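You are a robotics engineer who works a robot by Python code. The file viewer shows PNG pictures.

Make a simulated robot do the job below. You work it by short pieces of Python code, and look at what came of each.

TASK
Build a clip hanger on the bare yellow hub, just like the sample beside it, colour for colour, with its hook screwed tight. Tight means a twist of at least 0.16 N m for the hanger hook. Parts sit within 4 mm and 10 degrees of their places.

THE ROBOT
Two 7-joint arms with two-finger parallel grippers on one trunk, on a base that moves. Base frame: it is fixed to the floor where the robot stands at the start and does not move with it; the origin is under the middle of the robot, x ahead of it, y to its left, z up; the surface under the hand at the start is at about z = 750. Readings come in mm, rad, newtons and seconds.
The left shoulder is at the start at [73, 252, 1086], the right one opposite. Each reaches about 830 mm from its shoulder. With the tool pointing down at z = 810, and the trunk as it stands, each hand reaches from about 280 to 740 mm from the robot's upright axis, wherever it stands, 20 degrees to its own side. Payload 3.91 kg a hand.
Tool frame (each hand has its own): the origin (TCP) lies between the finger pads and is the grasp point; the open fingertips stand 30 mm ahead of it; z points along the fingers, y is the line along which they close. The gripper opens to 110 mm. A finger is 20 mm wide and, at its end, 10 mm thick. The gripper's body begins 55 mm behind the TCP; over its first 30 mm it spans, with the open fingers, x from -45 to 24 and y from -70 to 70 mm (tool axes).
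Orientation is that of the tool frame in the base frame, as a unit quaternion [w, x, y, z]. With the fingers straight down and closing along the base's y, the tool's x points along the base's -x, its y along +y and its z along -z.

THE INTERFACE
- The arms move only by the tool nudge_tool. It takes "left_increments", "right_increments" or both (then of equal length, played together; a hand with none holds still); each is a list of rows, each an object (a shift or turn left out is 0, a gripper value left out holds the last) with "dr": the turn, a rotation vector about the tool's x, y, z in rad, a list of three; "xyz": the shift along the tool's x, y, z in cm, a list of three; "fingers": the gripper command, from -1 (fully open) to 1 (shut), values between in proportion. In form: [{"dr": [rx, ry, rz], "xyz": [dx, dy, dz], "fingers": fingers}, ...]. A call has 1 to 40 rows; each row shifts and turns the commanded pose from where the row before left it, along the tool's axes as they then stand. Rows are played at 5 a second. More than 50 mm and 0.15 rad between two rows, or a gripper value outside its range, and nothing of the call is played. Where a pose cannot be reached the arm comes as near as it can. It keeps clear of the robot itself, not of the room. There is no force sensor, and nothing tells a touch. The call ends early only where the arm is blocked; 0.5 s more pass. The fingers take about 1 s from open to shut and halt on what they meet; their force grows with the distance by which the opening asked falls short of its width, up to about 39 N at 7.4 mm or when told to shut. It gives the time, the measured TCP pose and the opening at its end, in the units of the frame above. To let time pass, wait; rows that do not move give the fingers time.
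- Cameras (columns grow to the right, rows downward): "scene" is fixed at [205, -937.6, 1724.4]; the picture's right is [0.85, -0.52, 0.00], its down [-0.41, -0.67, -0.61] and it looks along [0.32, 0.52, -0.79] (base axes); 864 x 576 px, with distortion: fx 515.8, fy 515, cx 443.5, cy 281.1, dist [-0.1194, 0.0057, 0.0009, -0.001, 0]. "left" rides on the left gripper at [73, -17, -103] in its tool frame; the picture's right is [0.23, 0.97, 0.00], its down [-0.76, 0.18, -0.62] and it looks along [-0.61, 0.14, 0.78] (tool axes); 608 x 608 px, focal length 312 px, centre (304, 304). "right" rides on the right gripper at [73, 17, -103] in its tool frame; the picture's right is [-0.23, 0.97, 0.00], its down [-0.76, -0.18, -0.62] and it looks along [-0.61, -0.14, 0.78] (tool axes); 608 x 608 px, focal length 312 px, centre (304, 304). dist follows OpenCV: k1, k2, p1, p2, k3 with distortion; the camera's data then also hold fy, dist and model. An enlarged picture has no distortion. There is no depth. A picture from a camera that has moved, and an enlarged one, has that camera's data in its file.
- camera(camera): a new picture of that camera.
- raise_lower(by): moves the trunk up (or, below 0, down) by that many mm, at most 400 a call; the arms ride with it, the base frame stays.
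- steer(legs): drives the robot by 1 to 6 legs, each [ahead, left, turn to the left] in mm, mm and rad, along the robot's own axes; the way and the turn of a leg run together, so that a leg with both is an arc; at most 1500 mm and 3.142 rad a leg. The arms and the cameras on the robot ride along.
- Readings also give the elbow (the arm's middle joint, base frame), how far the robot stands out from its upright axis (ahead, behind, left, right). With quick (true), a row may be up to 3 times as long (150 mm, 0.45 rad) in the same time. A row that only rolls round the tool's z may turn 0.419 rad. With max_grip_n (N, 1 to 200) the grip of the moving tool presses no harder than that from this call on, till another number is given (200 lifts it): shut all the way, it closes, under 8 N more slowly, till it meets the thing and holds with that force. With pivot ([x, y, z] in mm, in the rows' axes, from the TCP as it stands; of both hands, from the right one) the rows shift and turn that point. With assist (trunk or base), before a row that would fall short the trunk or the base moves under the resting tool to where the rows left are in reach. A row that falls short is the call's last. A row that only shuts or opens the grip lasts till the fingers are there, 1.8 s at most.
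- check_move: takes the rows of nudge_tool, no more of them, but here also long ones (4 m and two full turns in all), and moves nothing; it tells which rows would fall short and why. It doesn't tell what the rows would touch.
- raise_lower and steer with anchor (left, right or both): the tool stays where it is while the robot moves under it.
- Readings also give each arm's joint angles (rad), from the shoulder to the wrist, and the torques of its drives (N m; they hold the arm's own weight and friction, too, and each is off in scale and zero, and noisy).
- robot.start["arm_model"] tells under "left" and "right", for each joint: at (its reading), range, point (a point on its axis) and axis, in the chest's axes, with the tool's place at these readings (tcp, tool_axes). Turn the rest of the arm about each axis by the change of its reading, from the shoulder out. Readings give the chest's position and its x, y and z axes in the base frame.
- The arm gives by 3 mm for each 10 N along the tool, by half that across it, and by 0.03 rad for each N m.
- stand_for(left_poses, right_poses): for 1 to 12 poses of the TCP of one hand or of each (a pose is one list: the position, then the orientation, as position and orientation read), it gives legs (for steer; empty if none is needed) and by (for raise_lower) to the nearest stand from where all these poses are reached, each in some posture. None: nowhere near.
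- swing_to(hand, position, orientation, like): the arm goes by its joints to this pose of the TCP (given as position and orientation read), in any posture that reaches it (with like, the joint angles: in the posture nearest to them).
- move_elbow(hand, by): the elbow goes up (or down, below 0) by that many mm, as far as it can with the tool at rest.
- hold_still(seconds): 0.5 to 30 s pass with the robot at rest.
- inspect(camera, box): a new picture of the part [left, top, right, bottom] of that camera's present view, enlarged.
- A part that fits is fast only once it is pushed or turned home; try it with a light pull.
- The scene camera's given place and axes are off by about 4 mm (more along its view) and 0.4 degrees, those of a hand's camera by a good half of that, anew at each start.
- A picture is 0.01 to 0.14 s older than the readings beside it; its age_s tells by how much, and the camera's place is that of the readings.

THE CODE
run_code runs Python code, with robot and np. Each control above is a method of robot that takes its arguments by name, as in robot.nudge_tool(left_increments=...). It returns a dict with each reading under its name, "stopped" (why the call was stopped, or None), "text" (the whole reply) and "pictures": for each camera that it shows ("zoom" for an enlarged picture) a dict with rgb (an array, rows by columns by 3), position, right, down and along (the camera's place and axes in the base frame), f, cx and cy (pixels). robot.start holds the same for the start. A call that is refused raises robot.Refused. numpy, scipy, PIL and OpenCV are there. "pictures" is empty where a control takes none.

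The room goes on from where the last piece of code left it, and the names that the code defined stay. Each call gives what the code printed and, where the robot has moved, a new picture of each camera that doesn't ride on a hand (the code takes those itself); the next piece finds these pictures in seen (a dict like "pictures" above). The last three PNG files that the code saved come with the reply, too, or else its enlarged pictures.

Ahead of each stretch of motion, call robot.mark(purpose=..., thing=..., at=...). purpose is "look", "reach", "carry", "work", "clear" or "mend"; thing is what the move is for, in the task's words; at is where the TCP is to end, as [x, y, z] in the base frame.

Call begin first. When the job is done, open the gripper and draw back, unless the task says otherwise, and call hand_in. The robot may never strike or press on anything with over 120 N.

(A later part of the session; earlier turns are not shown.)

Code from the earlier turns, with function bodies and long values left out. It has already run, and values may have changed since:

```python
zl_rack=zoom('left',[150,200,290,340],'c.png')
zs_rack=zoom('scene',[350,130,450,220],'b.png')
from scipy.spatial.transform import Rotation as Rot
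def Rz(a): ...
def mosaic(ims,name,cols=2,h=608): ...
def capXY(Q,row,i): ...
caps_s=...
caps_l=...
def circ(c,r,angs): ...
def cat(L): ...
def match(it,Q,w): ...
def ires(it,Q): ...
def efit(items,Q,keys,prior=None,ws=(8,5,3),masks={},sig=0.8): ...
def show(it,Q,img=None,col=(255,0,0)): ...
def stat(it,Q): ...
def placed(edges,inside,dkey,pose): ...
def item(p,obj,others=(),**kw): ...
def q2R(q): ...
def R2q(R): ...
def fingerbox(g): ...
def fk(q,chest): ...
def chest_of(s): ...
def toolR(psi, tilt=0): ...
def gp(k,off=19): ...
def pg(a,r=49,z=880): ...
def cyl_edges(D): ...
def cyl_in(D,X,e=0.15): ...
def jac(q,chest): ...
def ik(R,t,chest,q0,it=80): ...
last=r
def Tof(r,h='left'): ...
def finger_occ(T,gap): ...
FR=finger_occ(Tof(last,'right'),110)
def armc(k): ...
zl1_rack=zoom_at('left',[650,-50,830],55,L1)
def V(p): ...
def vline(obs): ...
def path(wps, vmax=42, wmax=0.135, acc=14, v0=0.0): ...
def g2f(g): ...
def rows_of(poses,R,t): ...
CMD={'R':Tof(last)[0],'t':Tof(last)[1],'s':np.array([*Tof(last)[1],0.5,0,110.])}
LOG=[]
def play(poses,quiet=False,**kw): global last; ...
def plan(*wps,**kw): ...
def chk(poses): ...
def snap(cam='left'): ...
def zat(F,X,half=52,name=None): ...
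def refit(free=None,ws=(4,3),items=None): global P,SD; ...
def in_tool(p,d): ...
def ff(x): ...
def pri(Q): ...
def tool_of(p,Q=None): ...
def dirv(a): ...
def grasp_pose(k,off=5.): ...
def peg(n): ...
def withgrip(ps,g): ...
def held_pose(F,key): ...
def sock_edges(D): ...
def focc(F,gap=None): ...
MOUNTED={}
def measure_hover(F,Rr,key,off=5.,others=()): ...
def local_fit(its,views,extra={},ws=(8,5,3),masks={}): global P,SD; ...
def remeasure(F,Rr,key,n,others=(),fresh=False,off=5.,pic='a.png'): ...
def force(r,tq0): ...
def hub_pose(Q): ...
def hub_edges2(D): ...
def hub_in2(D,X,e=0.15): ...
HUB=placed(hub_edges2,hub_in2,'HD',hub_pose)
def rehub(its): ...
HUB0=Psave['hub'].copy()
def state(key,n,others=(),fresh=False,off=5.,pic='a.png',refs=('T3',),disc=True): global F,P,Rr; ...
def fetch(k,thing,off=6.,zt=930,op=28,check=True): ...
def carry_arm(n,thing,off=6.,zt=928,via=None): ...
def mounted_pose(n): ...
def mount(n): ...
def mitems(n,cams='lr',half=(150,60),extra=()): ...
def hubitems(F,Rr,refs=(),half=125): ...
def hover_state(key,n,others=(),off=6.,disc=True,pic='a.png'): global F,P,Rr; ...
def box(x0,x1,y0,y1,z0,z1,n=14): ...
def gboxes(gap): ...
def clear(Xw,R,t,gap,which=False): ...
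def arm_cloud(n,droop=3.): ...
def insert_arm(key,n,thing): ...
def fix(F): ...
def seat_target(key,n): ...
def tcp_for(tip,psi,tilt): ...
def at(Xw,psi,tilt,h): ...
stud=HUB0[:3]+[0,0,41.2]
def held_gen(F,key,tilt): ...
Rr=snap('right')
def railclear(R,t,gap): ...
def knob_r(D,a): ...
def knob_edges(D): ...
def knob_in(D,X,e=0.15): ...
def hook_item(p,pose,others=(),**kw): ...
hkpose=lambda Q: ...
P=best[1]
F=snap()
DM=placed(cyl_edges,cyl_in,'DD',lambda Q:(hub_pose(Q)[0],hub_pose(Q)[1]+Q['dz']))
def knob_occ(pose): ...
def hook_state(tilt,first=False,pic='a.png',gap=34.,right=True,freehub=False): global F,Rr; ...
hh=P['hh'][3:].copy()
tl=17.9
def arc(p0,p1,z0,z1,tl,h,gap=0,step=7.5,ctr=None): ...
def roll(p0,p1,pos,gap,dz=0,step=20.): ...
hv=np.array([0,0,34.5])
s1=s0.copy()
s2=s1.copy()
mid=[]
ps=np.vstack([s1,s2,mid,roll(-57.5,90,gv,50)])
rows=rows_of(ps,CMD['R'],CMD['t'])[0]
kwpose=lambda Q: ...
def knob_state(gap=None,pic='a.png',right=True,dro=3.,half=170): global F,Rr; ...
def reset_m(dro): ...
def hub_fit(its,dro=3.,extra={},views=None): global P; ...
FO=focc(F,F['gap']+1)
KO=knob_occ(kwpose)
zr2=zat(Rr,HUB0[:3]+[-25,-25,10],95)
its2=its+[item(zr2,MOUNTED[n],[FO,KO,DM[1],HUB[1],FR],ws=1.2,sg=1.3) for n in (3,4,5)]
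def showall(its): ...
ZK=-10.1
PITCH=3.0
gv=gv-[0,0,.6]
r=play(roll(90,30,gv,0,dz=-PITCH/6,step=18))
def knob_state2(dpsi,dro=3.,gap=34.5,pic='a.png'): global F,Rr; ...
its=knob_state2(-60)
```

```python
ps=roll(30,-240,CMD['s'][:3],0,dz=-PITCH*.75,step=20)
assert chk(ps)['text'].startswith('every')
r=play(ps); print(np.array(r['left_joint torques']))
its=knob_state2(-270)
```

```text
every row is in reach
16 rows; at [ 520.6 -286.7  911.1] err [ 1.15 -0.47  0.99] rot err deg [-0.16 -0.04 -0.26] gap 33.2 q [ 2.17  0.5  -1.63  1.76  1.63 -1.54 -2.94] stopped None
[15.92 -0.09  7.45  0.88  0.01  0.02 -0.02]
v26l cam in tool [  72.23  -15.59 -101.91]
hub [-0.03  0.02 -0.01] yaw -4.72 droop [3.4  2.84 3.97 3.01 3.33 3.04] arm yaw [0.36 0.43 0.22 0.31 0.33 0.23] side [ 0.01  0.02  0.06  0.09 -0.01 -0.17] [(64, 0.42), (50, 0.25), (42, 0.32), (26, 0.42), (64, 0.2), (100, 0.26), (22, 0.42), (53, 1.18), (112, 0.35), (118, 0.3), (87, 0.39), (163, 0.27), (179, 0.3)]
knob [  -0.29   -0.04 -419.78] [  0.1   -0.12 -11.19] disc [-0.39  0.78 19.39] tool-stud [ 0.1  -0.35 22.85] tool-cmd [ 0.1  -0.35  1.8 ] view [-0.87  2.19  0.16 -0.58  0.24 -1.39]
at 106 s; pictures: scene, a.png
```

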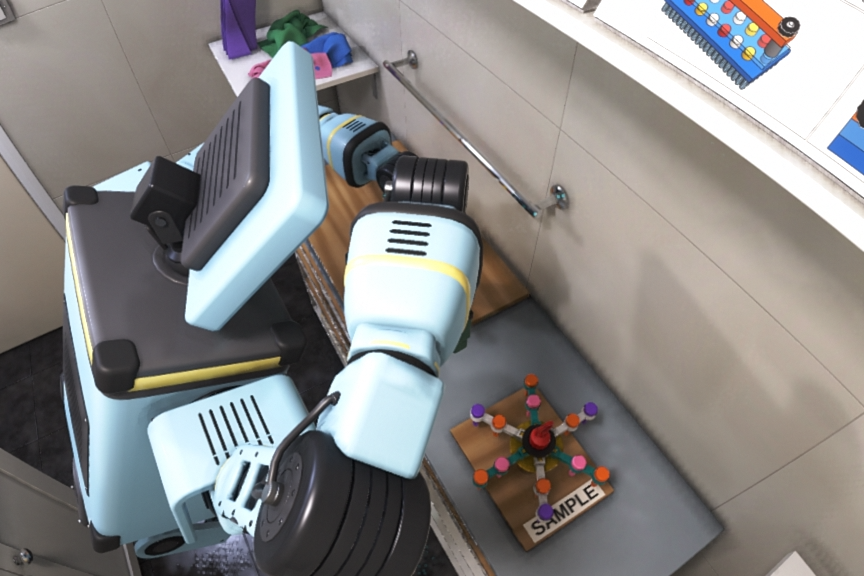

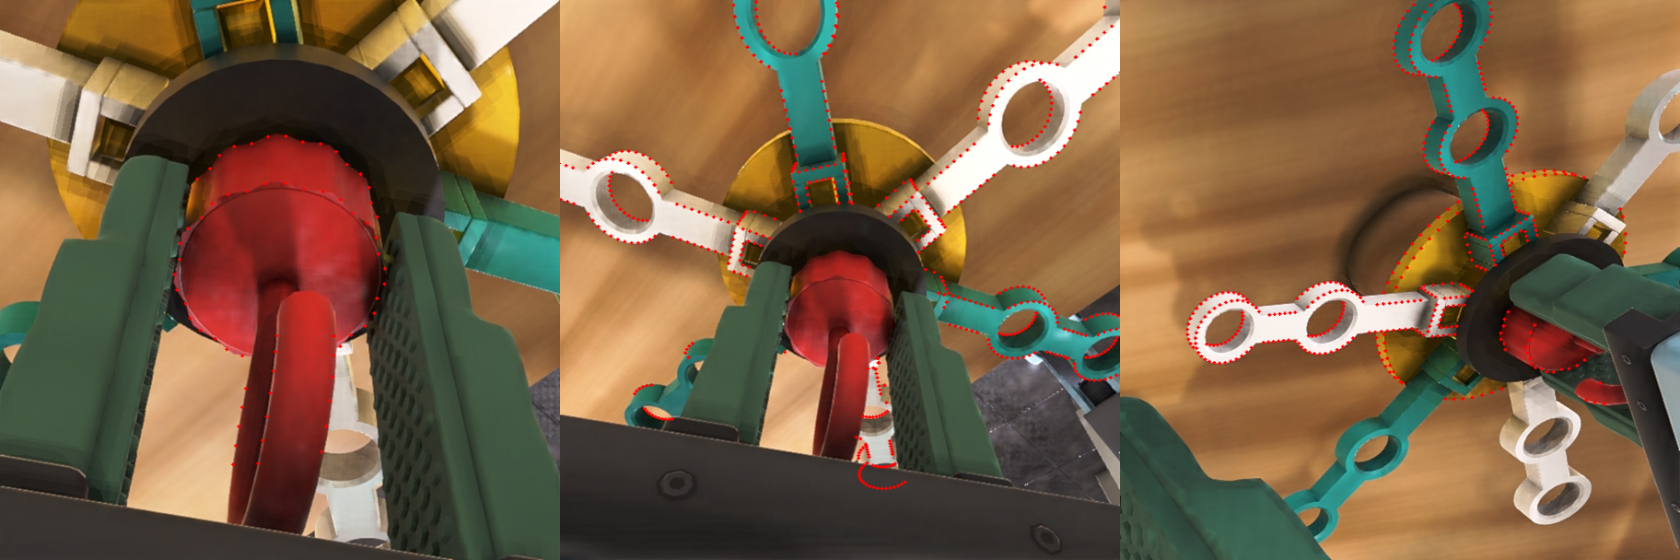

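```python
PITCH=1.3
def stroke(pg_,pe,zk,step=22.):
    s=CMD['s'].copy(); g=stud+[0,0,zk+34.3]
    o=s.copy(); o[5]=49
    rw=roll(s[3],pg_,g,49,step=23)
    ps=np.vstack([o,rw,[*g,pg_,0,44],[*g,pg_,0,0]])
    r=play(ps,quiet=True); t0=r['left_joint torques'][6]; assert 31<r['left_finger_gap']<36 and not r['stopped']
    r=play(roll(pg_,pe,g,0,dz=PITCH*(pe-pg_)/360-0.4,step=step)); print('tq7 before/after',t0,r['left_joint torques'][6])
stroke(90,-240,-11.2)
its=knob_state2(-330)
assert abs(np.degrees(P['hub'][3]-HUB0[3]))<7 and abs(last['left_joint torques'][6])<0.12
stroke(0,-240,float(P['kw'][5]))
its=knob_state2(-240,pic='b.png')
```

```text
17 rows; at [ 520.  -287.1  910.9] err [ 0.55 -0.87  0.33] rot err deg [-0.16 -0.04 -0.41] gap 32.2 q [ 2.18  0.5  -1.62  1.77  1.63 -1.54 -2.94] stopped None
tq7 before/after 0.01 -0.03
v27l cam in tool [  72.45  -17.25 -103.31]
hub [ 0.   -0.02  0.01] yaw -4.55 droop [3.17 2.81 4.22 3.06 3.28 2.9 ] arm yaw [0.25 0.39 0.66 0.26 0.24 0.06] side [-0.01  0.02  0.14  0.04 -0.04 -0.15] [(64, 0.48), (50, 0.27), (38, 0.31), (24, 0.34), (63, 0.21), (100, 0.25), (19, 0.4), (43, 0.93), (114, 0.37), (116, 0.3), (87, 0.44), (162, 0.28), (179, 0.29)]
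knob [  -0.16   -0.4  -750.8 ] [  0.09  -0.11 -12.21] disc [-0.49  0.83 19.35] tool-stud [ 0.1  -0.41 22.23] tool-cmd [ 0.1  -0.41  0.72] view [-2.1   1.87 -0.13  0.21 -0.11  0.31]
13 rows; at [ 519.5 -287.7  909.6] err [ 0.05 -1.47 -0.28] rot err deg [-0.21 -0.14 -0.26] gap 31.3 q [ 2.18  0.5  -1.62  1.77  1.63 -1.54 -2.94] stopped None
tq7 before/after 0.01 0.01
v28l cam in tool [  71.4   -18.35 -103.08]
hub [0.03 0.   0.01] yaw -4.52 droop [3.33 2.58 4.43 2.9  3.31 2.9 ] arm yaw [0.39 0.67 0.   0.39 0.37 0.2 ] side [ 0.03  0.03 -0.03  0.07  0.03 -0.13] [(70, 0.66), (50, 0.27), (44, 0.3), (39, 0.48), (64, 0.22), (97, 0.22), (18, 0.19), (51, 0.95), (114, 0.26), (116, 0.3), (85, 0.46), (162, 0.28), (180, 0.31)]
knob [   0.06    0.37 -984.27] [  0.23  -0.19 -12.77] disc [-0.4   0.73 19.51] tool-stud [-0.24  0.49 20.99] tool-cmd [-0.24  0.49  0.16] view [-0.63  1.69 -0.03  0.41 -0.14  0.2 ]
at 124 s; pictures: scene, a.png, b.png
```

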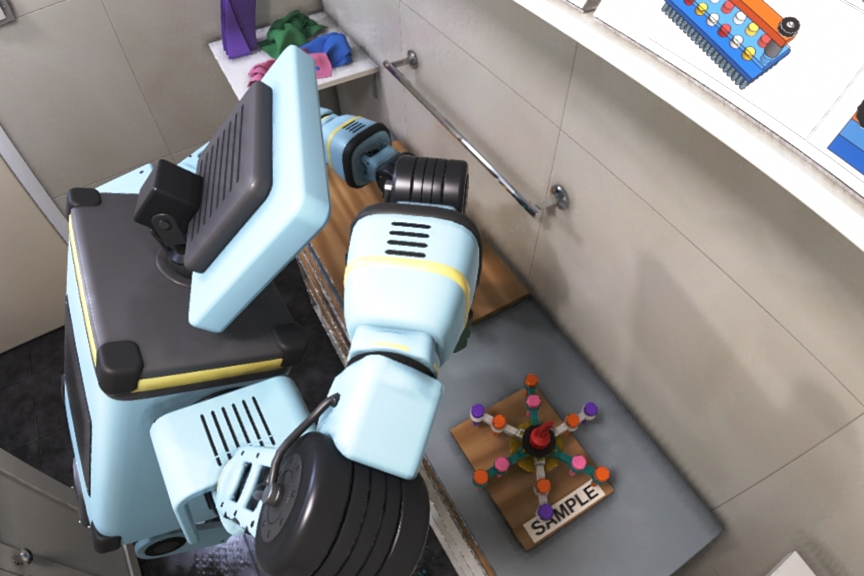

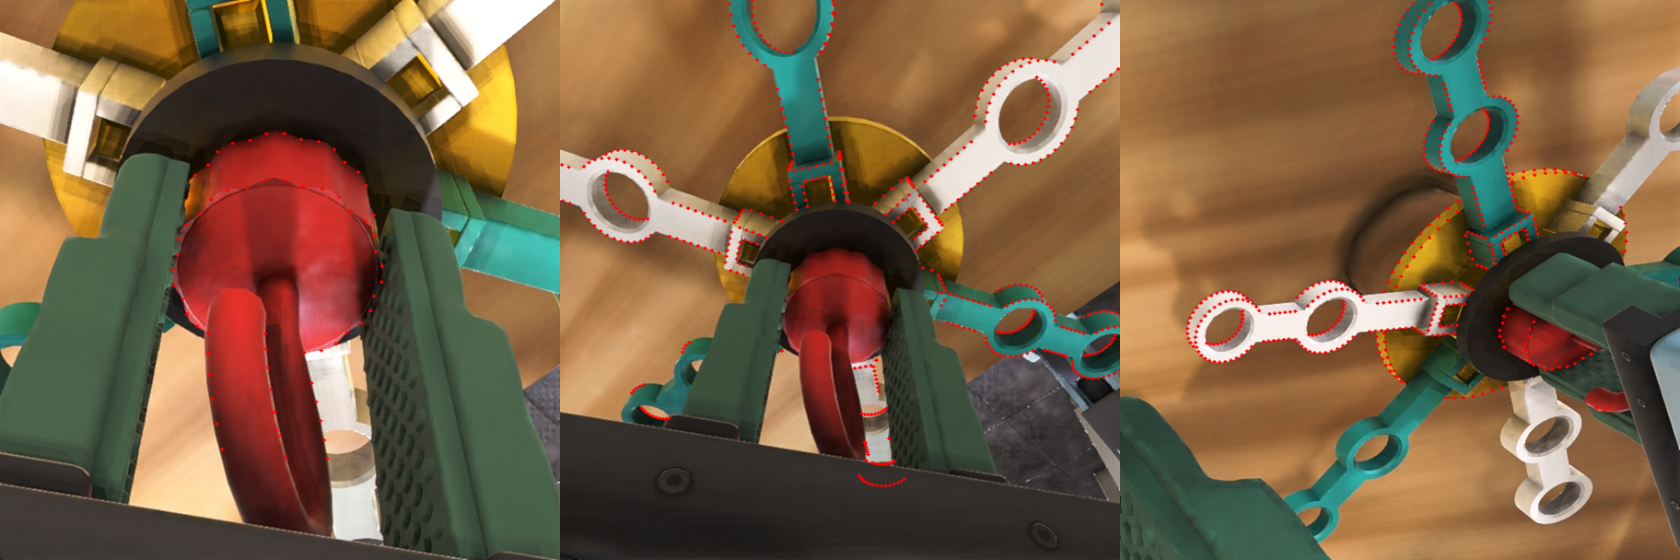

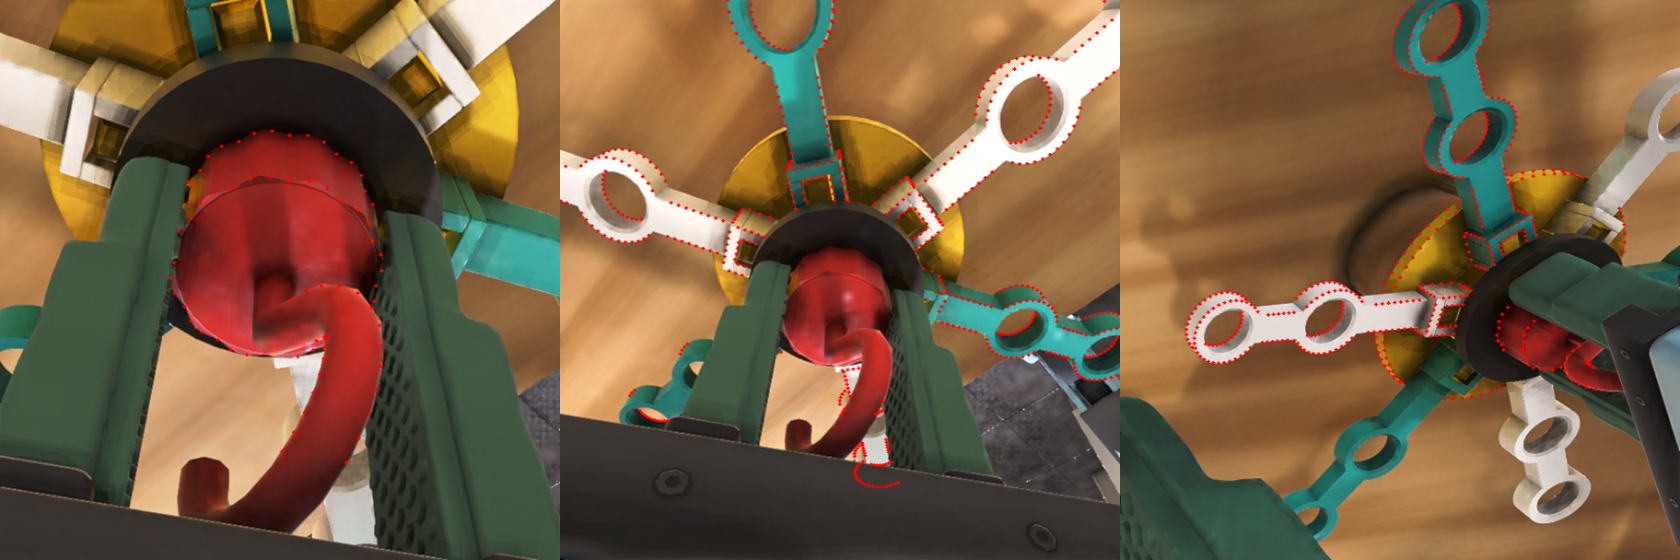

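```python
PITCH=1.2
stroke(95.5,-240,float(P['kw'][5]))
its=knob_state2(-335.5)
```

```text
18 rows; at [ 520.5 -287.4  909.4] err [ 1.05 -1.17  0.33] rot err deg [-0.06 -0.1  -0.26] gap 33.3 q [ 2.16  0.5  -1.61  1.77  1.61 -1.55 -2.94] stopped None
tq7 before/after -0.01 -0.02
v29l cam in tool [  70.97  -17.36 -103.56]
hub [0.03 0.06 0.02] yaw -4.67 droop [1.46 1.21 1.42 1.25 1.38 1.73] arm yaw [0.36 0.68 0.11 0.21 0.3  0.23] side [-0.09 -0.03  0.19  0.07 -0.04 -0.17] [(68, 0.43), (49, 0.33), (41, 0.37), (36, 0.74), (63, 0.2), (98, 0.23), (15, 0.35), (46, 0.56), (111, 0.28), (115, 0.32), (86, 0.35), (161, 0.31), (176, 0.31)]
knob [   -0.1     -0.02 -1319.5 ] [  0.11   0.   -14.  ] disc [-0.54  0.99 18.75] tool-stud [ 0.06 -0.25 20.28] tool-cmd [ 0.06 -0.25  0.27] view [-1.22  2.53  0.41  0.8  -1.06  0.41]
at 134 s; pictures: scene, a.png
```

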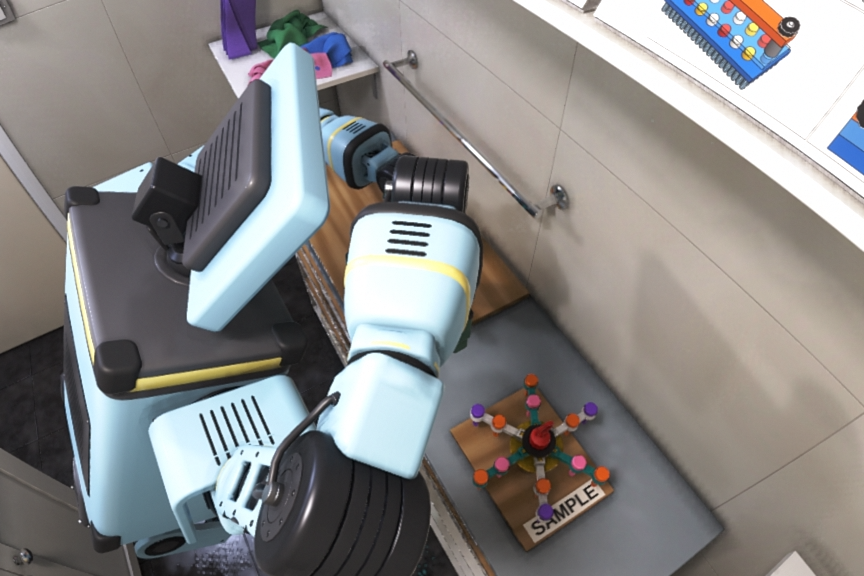

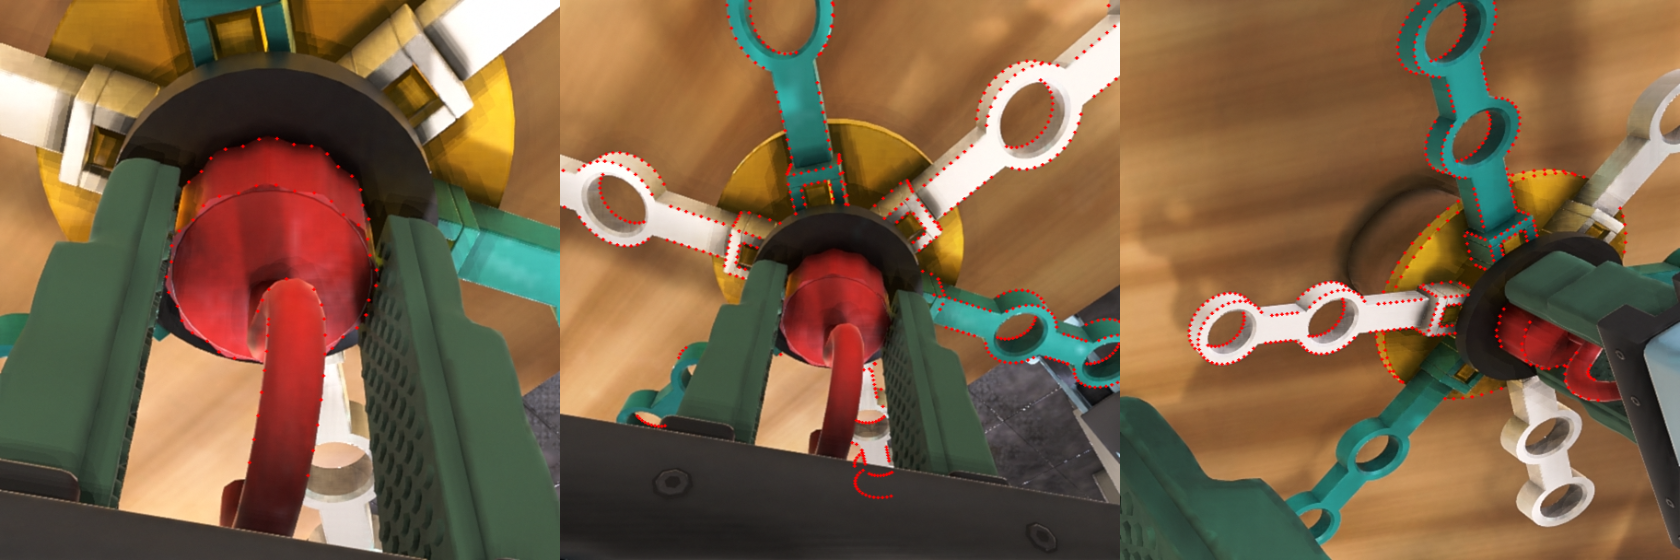

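```python
stroke(90.5,-50,float(P['kw'][5]),step=18)
its=knob_state2(-140.5,dro=0.4)
```

```text
10 rows; at [ 519.6 -285.8  910.3] err [0.15 0.43 1.8 ] rot err deg [-0.26 -0.01 -0.41] gap 32.1 q [ 2.21  0.5  -1.69  1.77  1.66 -1.49  0.37] stopped None
tq7 before/after -0.02 -0.03
v30l cam in tool [  72.56  -16.28 -101.71]
hub [ 0.05 -0.04  0.  ] yaw -4.95 droop [-0.17  0.69 -0.9  -0.04 -0.08 -0.27] arm yaw [0.61 0.43 0.54 0.5  0.57 0.54] side [ 0.07 -0.15 -0.19  0.2   0.02 -0.06] [(68, 0.78), (66, 0.38), (43, 0.28), (5, 0.21), (64, 0.23), (115, 0.24), (107, 0.39), (79, 0.27), (103, 0.22), (31, 0.19), (42, 0.36), (161, 0.3), (178, 0.28)]
knob [    0.16     0.37 -1460.49] [  0.25  -0.03 -14.73] disc [-0.2   0.55 18.49] tool-stud [-0.08  0.77 20.38] tool-cmd [-0.08  0.77  0.94] view [ 0.16 -0.11 -0.97 -0.35 -0.57 -0.66]
at 143 s; pictures: scene, a.png
```

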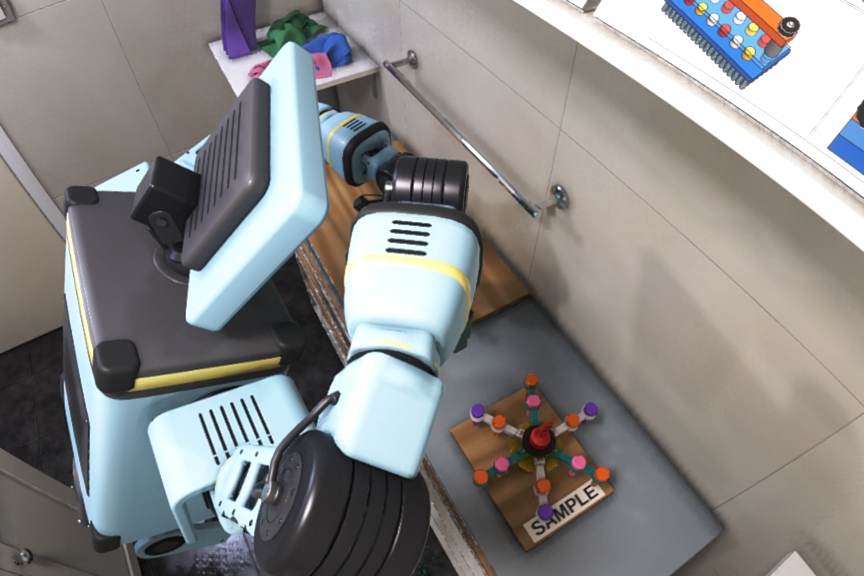

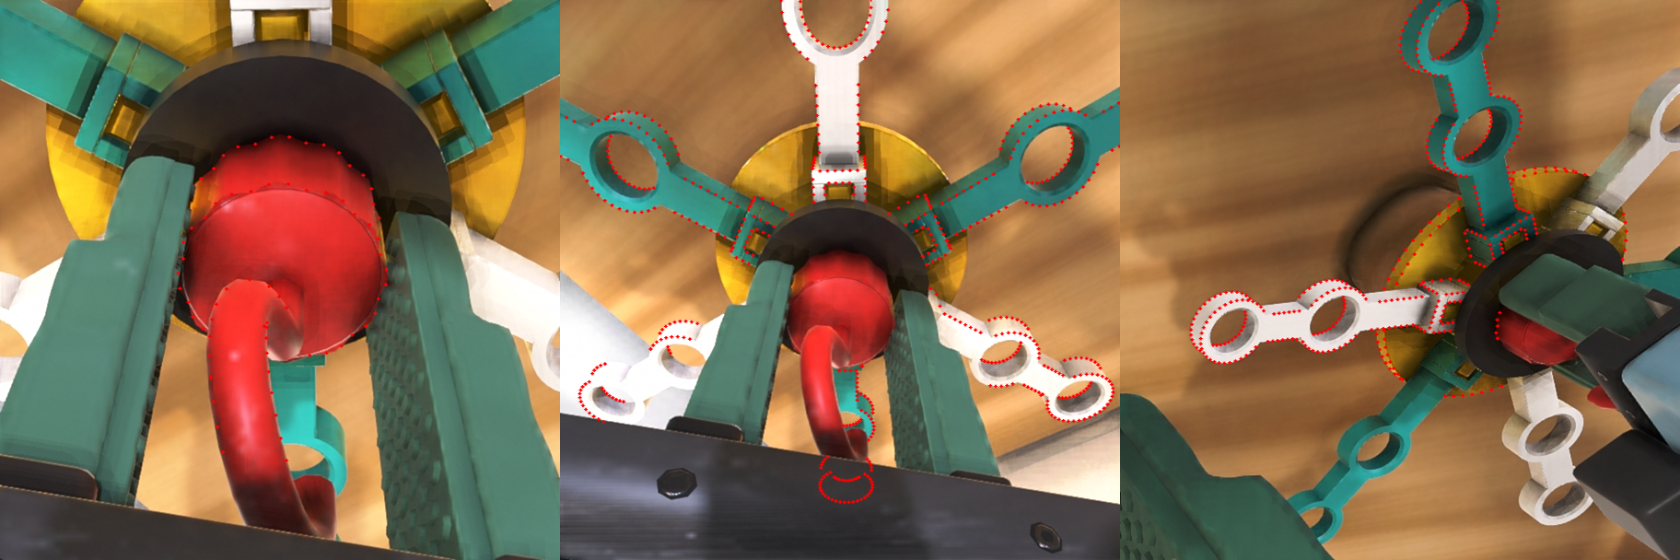

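```python
tot=0
for k in range(6):
    s=CMD['s']; r=play(roll(s[3],s[3]-18,s[:3],0,dz=-0.05,step=18)[[1,2]],quiet=True); tot+=18
    print(CMD['s'][3],r['left_joint torques'][6],r['left_joint angles'][6],r['left_finger_gap'])
    if r['left_joint torques'][6]<-0.09: break
its=knob_state2(-tot,dro=0.)
```

```text
-68.0 -0.06 0.058 32.1
-86.0 -0.14 -0.257 32.1
v31l cam in tool [  73.27  -18.15 -103.75]
hub [-0.02  0.01  0.01] yaw -4.95 droop [-0.25 -0.05 -0.02 -0.22 -0.19 -0.53] arm yaw [0.65 0.61 0.28 0.28 0.4  0.14] side [-0.06 -0.03 -0.    0.13 -0.18  0.04] [(68, 1.04), (45, 0.3), (40, 0.35), (27, 0.28), (62, 0.24), (97, 0.31), (92, 0.22), (108, 0.33), (82, 0.33), (48, 1.04), (8, 0.09), (161, 0.3), (177, 0.32)]
knob [    0.11     0.05 -1495.47] [  0.09  -0.03 -14.79] disc [-0.36  0.5  18.21] tool-stud [ 0.25  0.86 20.44] tool-cmd [0.25 0.86 1.1 ] view [-1.37  1.47 -1.39  0.22 -0.18  0.95]
at 144 s; pictures: scene, a.png
```

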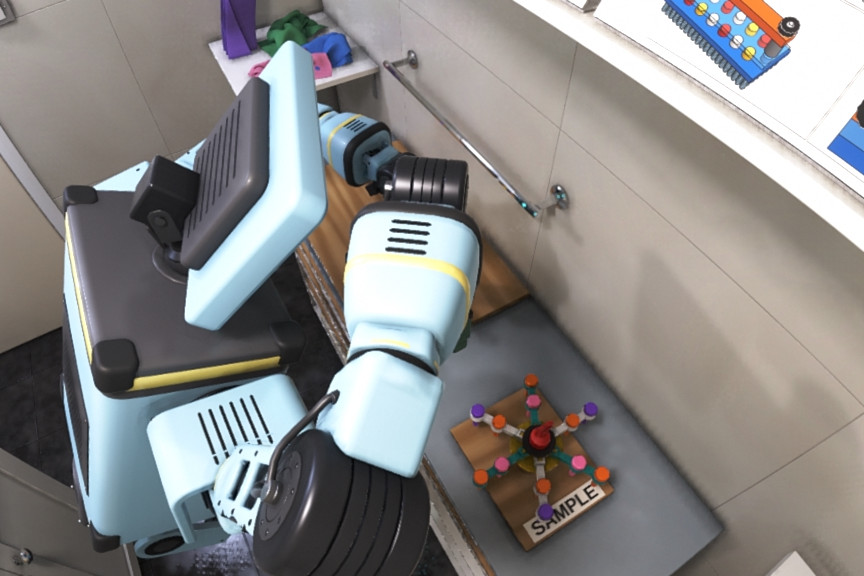

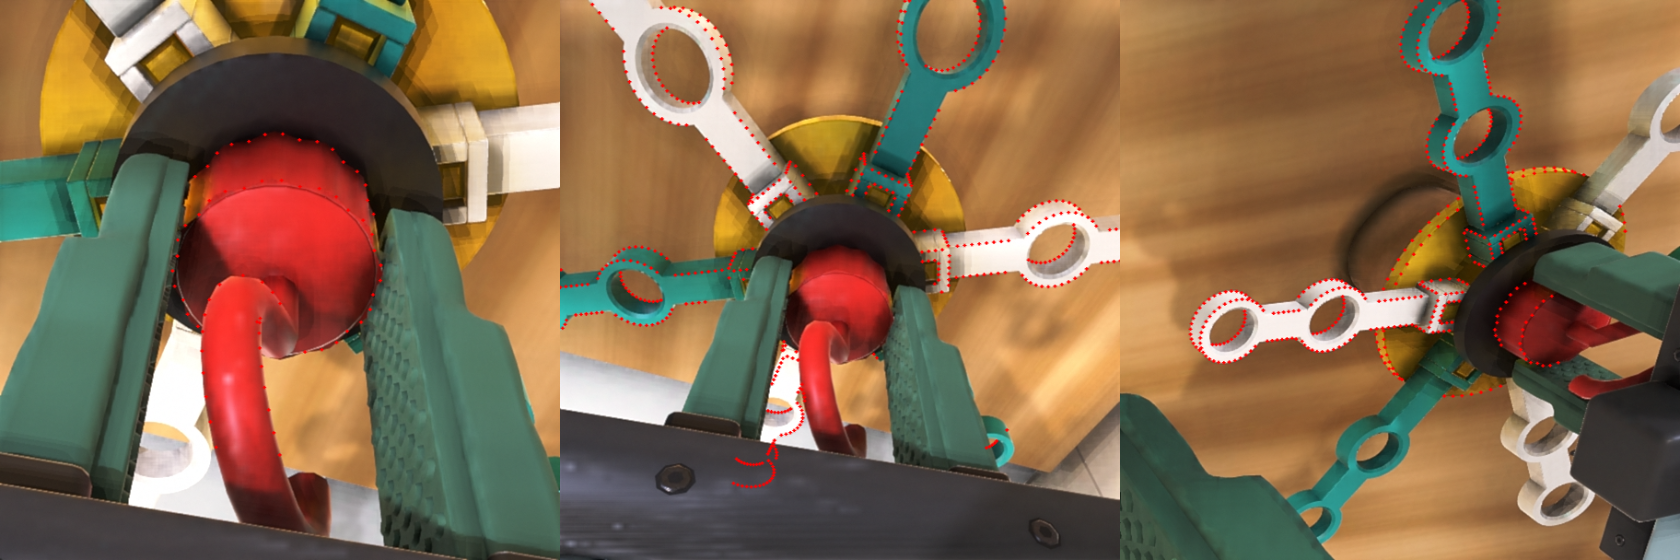

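```python
tot=0
for k in range(4):
    s=CMD['s'].copy(); a=s.copy(); a[3]-=5; b=s.copy(); b[3]-=10
    r=play(np.array([a,b]),quiet=True); tot+=10
    print(CMD['s'][3],r['left_joint torques'][6],r['left_joint angles'][6],r['left_finger_gap'])
    if r['left_joint torques'][6]<-0.245: break
its=knob_state2(-tot,dro=0.)
print([l[5][6] for l in LOG[-45:]])
```

```text
-96.0 -0.19 -0.424 32.1
-106.0 -0.13 -0.592 32.1
-116.0 -0.26 -0.771 32.8
v32l cam in tool [  73.47  -17.11 -101.89]
hub [ 0.05 -0.06  0.  ] yaw -5.56 droop [ 0.14 -0.68 -0.29 -0.36 -0.28 -0.34] arm yaw [0.56 0.69 0.38 0.51 0.53 0.69] side [-0.02 -0.06  0.03  0.14 -0.04 -0.22] [(67, 0.71), (59, 0.33), (42, 0.3), (43, 0.28), (61, 0.23), (108, 0.35), (81, 0.42), (99, 0.29), (24, 0.32), (69, 0.45), (109, 0.47), (161, 0.28), (177, 0.32)]
knob [   -0.03    -0.12 -1521.24] [  0.08  -0.15 -14.85] disc [-0.42  0.48 18.34] tool-stud [ 0.15 -0.64 20.13] tool-cmd [ 0.15 -0.64  0.8 ] view [-1.98 -1.26 -0.73 -0.99 -0.32 -0.66]
[0.1, -0.03, 0.03, 0.04, 0.04, -0.01, 0.0, 0.08, 0.05, 0.06, 0.02, -0.02, 0.0, -0.01, -0.01, -0.01, 0.02, 0.06, 0.06, 0.02, 0.06, 0.04, 0.0, 0.01, -0.02, 0.04, 0.03, -0.07, 0.03, -0.04, -0.02, -0.02, 0.01, -0.03, 0.01, 0.01, -0.01, -0.02, -0.02, -0.03, -0.06, -0.14, -0.19, -0.13, -0.26]
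at 146 s; pictures: scene, a.png
```

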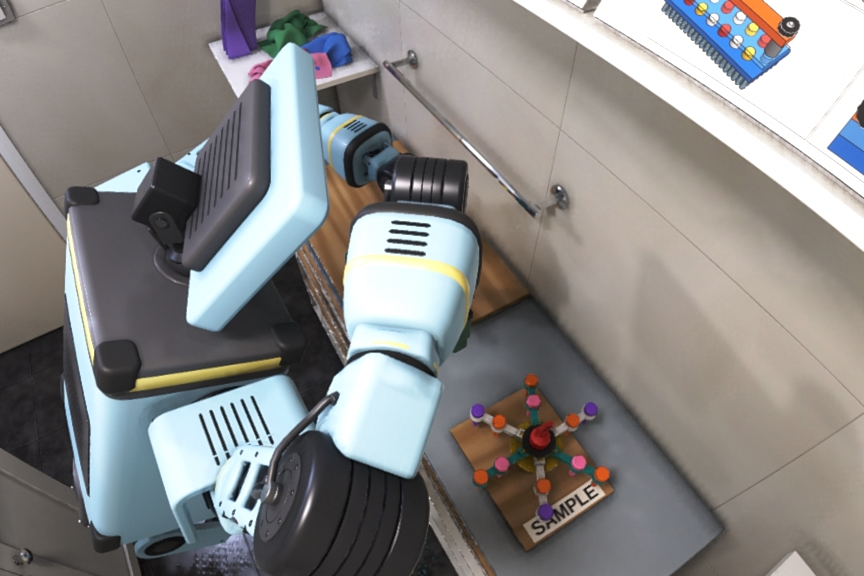

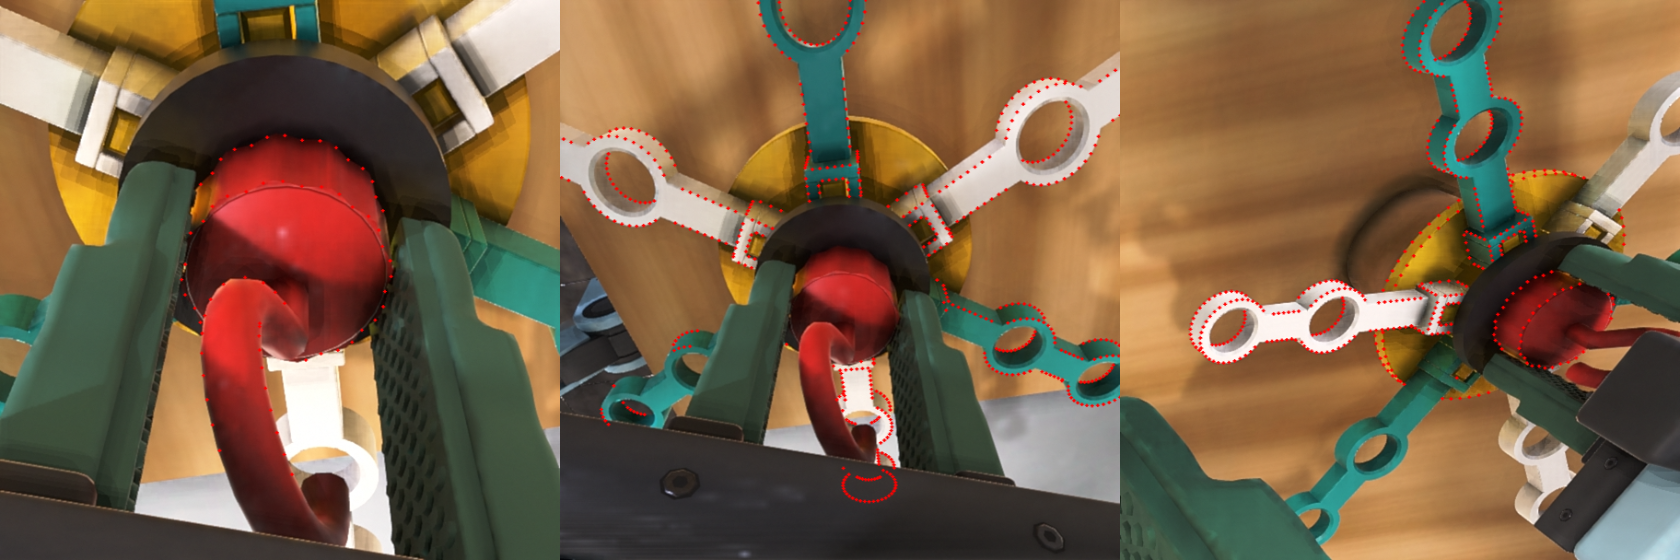

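```python
s=CMD['s'].copy(); ps=np.array([s+[0,0,0,-d,0,0] for d in (2,7,12)])
r=play(ps,max_grip_n=18); print(r['left_joint torques'])
its=knob_state2(-12,dro=0.)
```

```text
3 rows; at [ 519.9 -287.9  909.5] err [ 0.45 -1.67  1.1 ] rot err deg [0.05 0.15 0.62] gap 32.7 q [ 2.19  0.5  -1.65  1.76  1.64 -1.52 -0.97] stopped None
[17.28, -0.77, 8.28, 0.5, -0.29, -0.17, -0.29]
v33l cam in tool [  74.55  -18.54 -102.02]
hub [-0.02  0.05  0.  ] yaw -5.63 droop [ 0.28 -0.4  -0.42 -0.09 -0.34 -0.13] arm yaw [0.55 0.49 0.3  0.34 0.5  0.49] side [ 0.01 -0.03  0.06  0.08 -0.14 -0.08] [(68, 0.59), (43, 0.37), (42, 0.34), (43, 0.42), (65, 0.24), (113, 0.29), (84, 0.21), (95, 0.25), (15, 1.15), (47, 0.28), (101, 0.43), (156, 0.32), (179, 0.3)]
knob [   -0.15     0.04 -1532.7 ] [  0.04   0.   -14.92] disc [-0.36  0.67 18.64] tool-stud [ 0.   -0.33 20.23] tool-cmd [ 0.   -0.33  0.9 ] view [-3.38  0.14 -0.63  0.34  0.42  0.17]
at 147 s; pictures: scene, a.png
```

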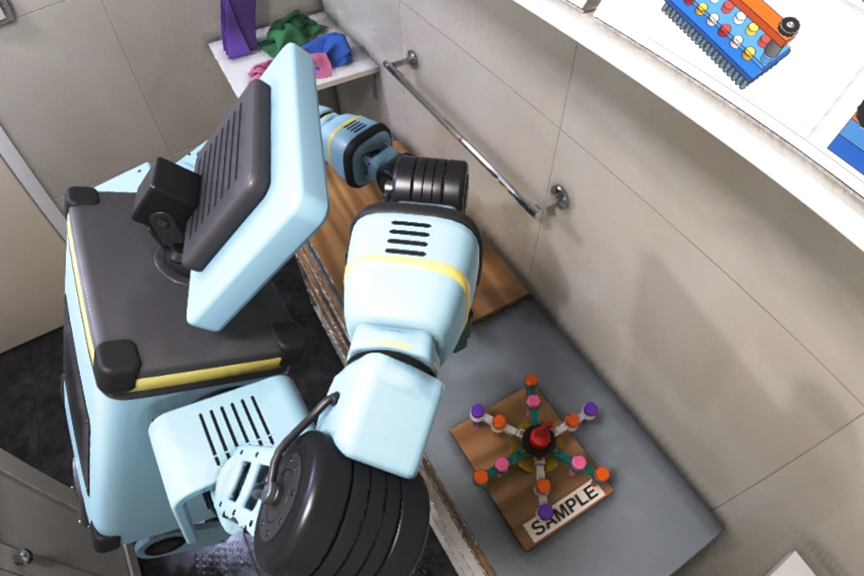

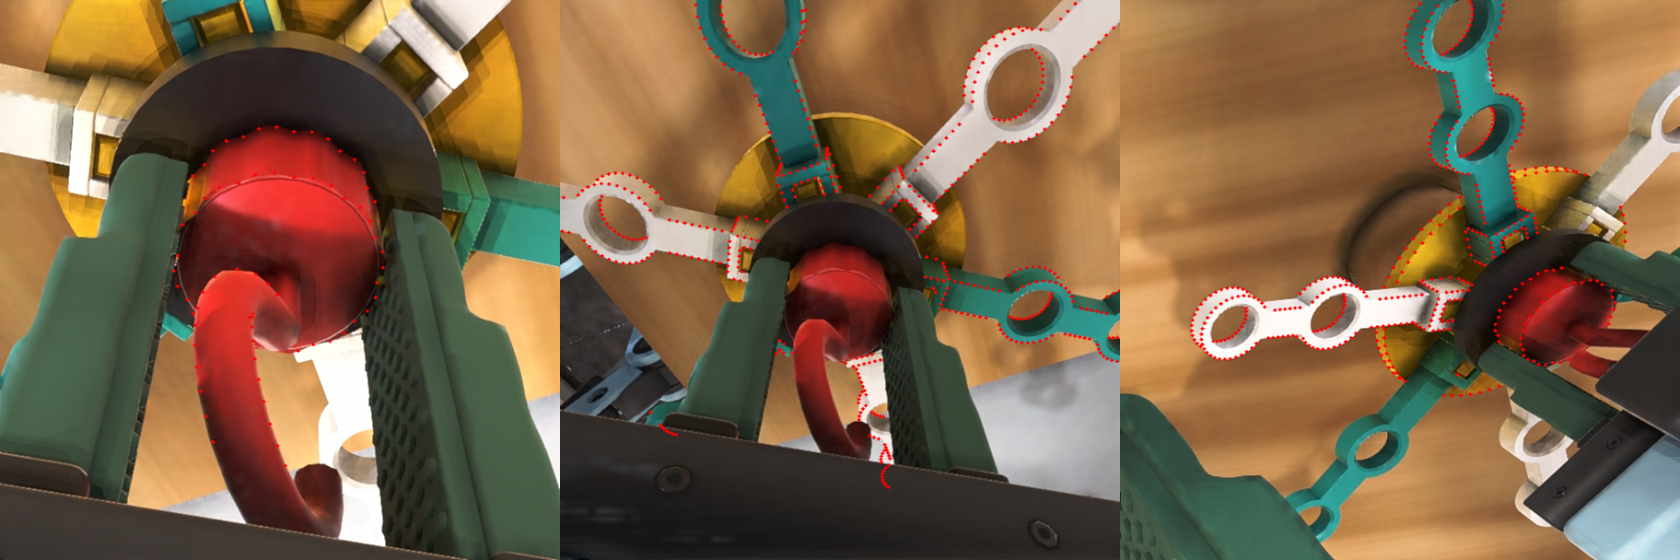

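```python
robot.mark(purpose='clear',thing='hanger hook',at=[float(x) for x in CMD['s'][:3]])
s=CMD['s'].copy(); s[5]=48; r=play(np.array([s]),max_grip_n=200); print(r['left_joint torques'])
its=knob_state2(0,dro=0.,gap=49,pic='b.png')
# cap dims: r, h, bevel
def cap_edges(D):
    r,h,b=D; A=np.radians(np.arange(0,360,10.))
    return cat([circ((0,0,h-b),r,A),circ((0,0,0),r,A)])
def cap_in(D,X,e=0.15):
    r,h,b=D; q=np.hypot(X[...,0],X[...,1]); z=X[...,2]; return (q<r-e-np.maximum(z-(h-b),0)*1.2)&(z>e)&(z<h-e)
P['CD']=np.array([12,10,1.]); P['rack']=np.array([638.6,141,829.8,-0.026,42,44])
def cappose(k): return lambda Q:(np.eye(3),capXY(Q,*k))
CAP={k:placed(cap_edges,cap_in,'CD',cappose(k)) for k in caps_s}
zs_rack['vid']=None; zl_rack['vid']='v0l'
ic=[item(zs_rack,CAP[k]) for k in caps_s]+[item(zl_rack,CAP[k]) for k in caps_l]+[item(zl1_rack,CAP[k]) for k in ((0,5),(1,5),(1,4))]
P,SD=efit(ic,P,['rack','CD'],lambda Q:(Q['CD']-[12,10,1])/np.array([1,1,.01]),ws=(12,8,5,3)); np.set_printoptions(precision=3); print(P['rack'],P['CD'],[stat(i,P)[2] for i in ic])
mosaic([showall(ic[:12]),showall(ic[12:20])],'a.png')
for k in ((0,0),(0,5),(1,0),(1,5)):
    c=capXY(P,*k)
    for tl in (0,4,8,12,16,20):
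        R=toolR(0,tl); t=tcp_for(c+[0,0,4],0,tl); print(k,c.round(),tl,[round(railclear(R,t+[0,0,h],24)) for h in (0,30,60)],end=' | ')
    print()
```

```text
1 rows; at [ 518.7 -287.7  908.4] err [-0.75 -1.47  0.  ] rot err deg [-0.05  0.1  -0.05] gap 47.7 q [ 2.19  0.5  -1.65  1.77  1.64 -1.52 -0.98] stopped None
[18.17, -0.53, 8.78, 0.63, -0.03, -0.07, -0.03]
v34l cam in tool [  74.03  -18.68 -101.72]
hub [-0.12  0.03  0.  ] yaw -5.22 droop [ 0.23 -0.26 -0.34 -0.19 -0.28 -0.16] arm yaw [0.53 0.43 0.36 0.37 0.46 0.52] side [ 0.03 -0.02  0.02  0.1  -0.13 -0.11] [(68, 0.59), (43, 0.25), (48, 0.38), (45, 0.36), (58, 0.21), (114, 0.26), (85, 0.21), (80, 0.27), (39, 0.31), (78, 0.47), (93, 0.39), (161, 0.3), (176, 0.28)]
knob [   -0.13     0.03 -1532.09] [ -0.08   0.02 -14.92] disc [-0.41  0.64 18.44] tool-stud [-0.02 -0.27 18.82] tool-cmd [-0.02 -0.27 -0.52] view [-1.2   0.81 -0.58  1.47 -0.03 -0.34]
[638.307 140.705 830.022  -0.025  41.993  44.005] [11.911  9.953  1.   ] [0.36, 0.26, 0.27, 0.27, 0.32, 0.2, 0.34, 0.32, 0.32, 0.27, 0.27, 0.31, 0.29, 0.12, 0.28, 0.26, 0.2, 0.18, 0.32, 0.13, 0.3, 0.29, 0.28]
(0, 0) [638. 141. 830.] 0 [9, 9, 20] | (0, 0) [638. 141. 830.] 4 [24, 23, 33] | (0, 0) [638. 141. 830.] 8 [39, 38, 44] | (0, 0) [638. 141. 830.] 12 [54, 53, 56] | (0, 0) [638. 141. 830.] 16 [69, 67, 65] | (0, 0) [638. 141. 830.] 20 [84, 82, 74] | 
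(0, 5) [633. -69. 830.] 0 [7, 7, 18] | (0, 5) [633. -69. 830.] 4 [22, 22, 31] | (0, 5) [633. -69. 830.] 8 [37, 36, 44] | (0, 5) [633. -69. 830.] 12 [52, 51, 55] | (0, 5) [633. -69. 830.] 16 [68, 66, 64] | (0, 5) [633. -69. 830.] 20 [83, 80, 73] | 
(1, 0) [682. 140. 830.] 0 [-32, -32, -23] | (1, 0) [682. 140. 830.] 4 [-18, -19, -11] | (1, 0) [682. 140. 830.] 8 [-4, -5, 1] | (1, 0) [682. 140. 830.] 12 [11, 9, 13] | (1, 0) [682. 140. 830.] 16 [26, 24, 24] | (1, 0) [682. 140. 830.] 20 [42, 38, 35] | 
(1, 5) [677. -70. 830.] 0 [-35, -35, -24] | (1, 5) [677. -70. 830.] 4 [-21, -21, -12] | (1, 5) [677. -70. 830.] 8 [-6, -7, 0] | (1, 5) [677. -70. 830.] 12 [9, 7, 12] | (1, 5) [677. -70. 830.] 16 [25, 22, 23] | (1, 5) [677. -70. 830.] 20 [40, 36, 34] |
at 148 s; pictures: scene, b.png, a.png
```

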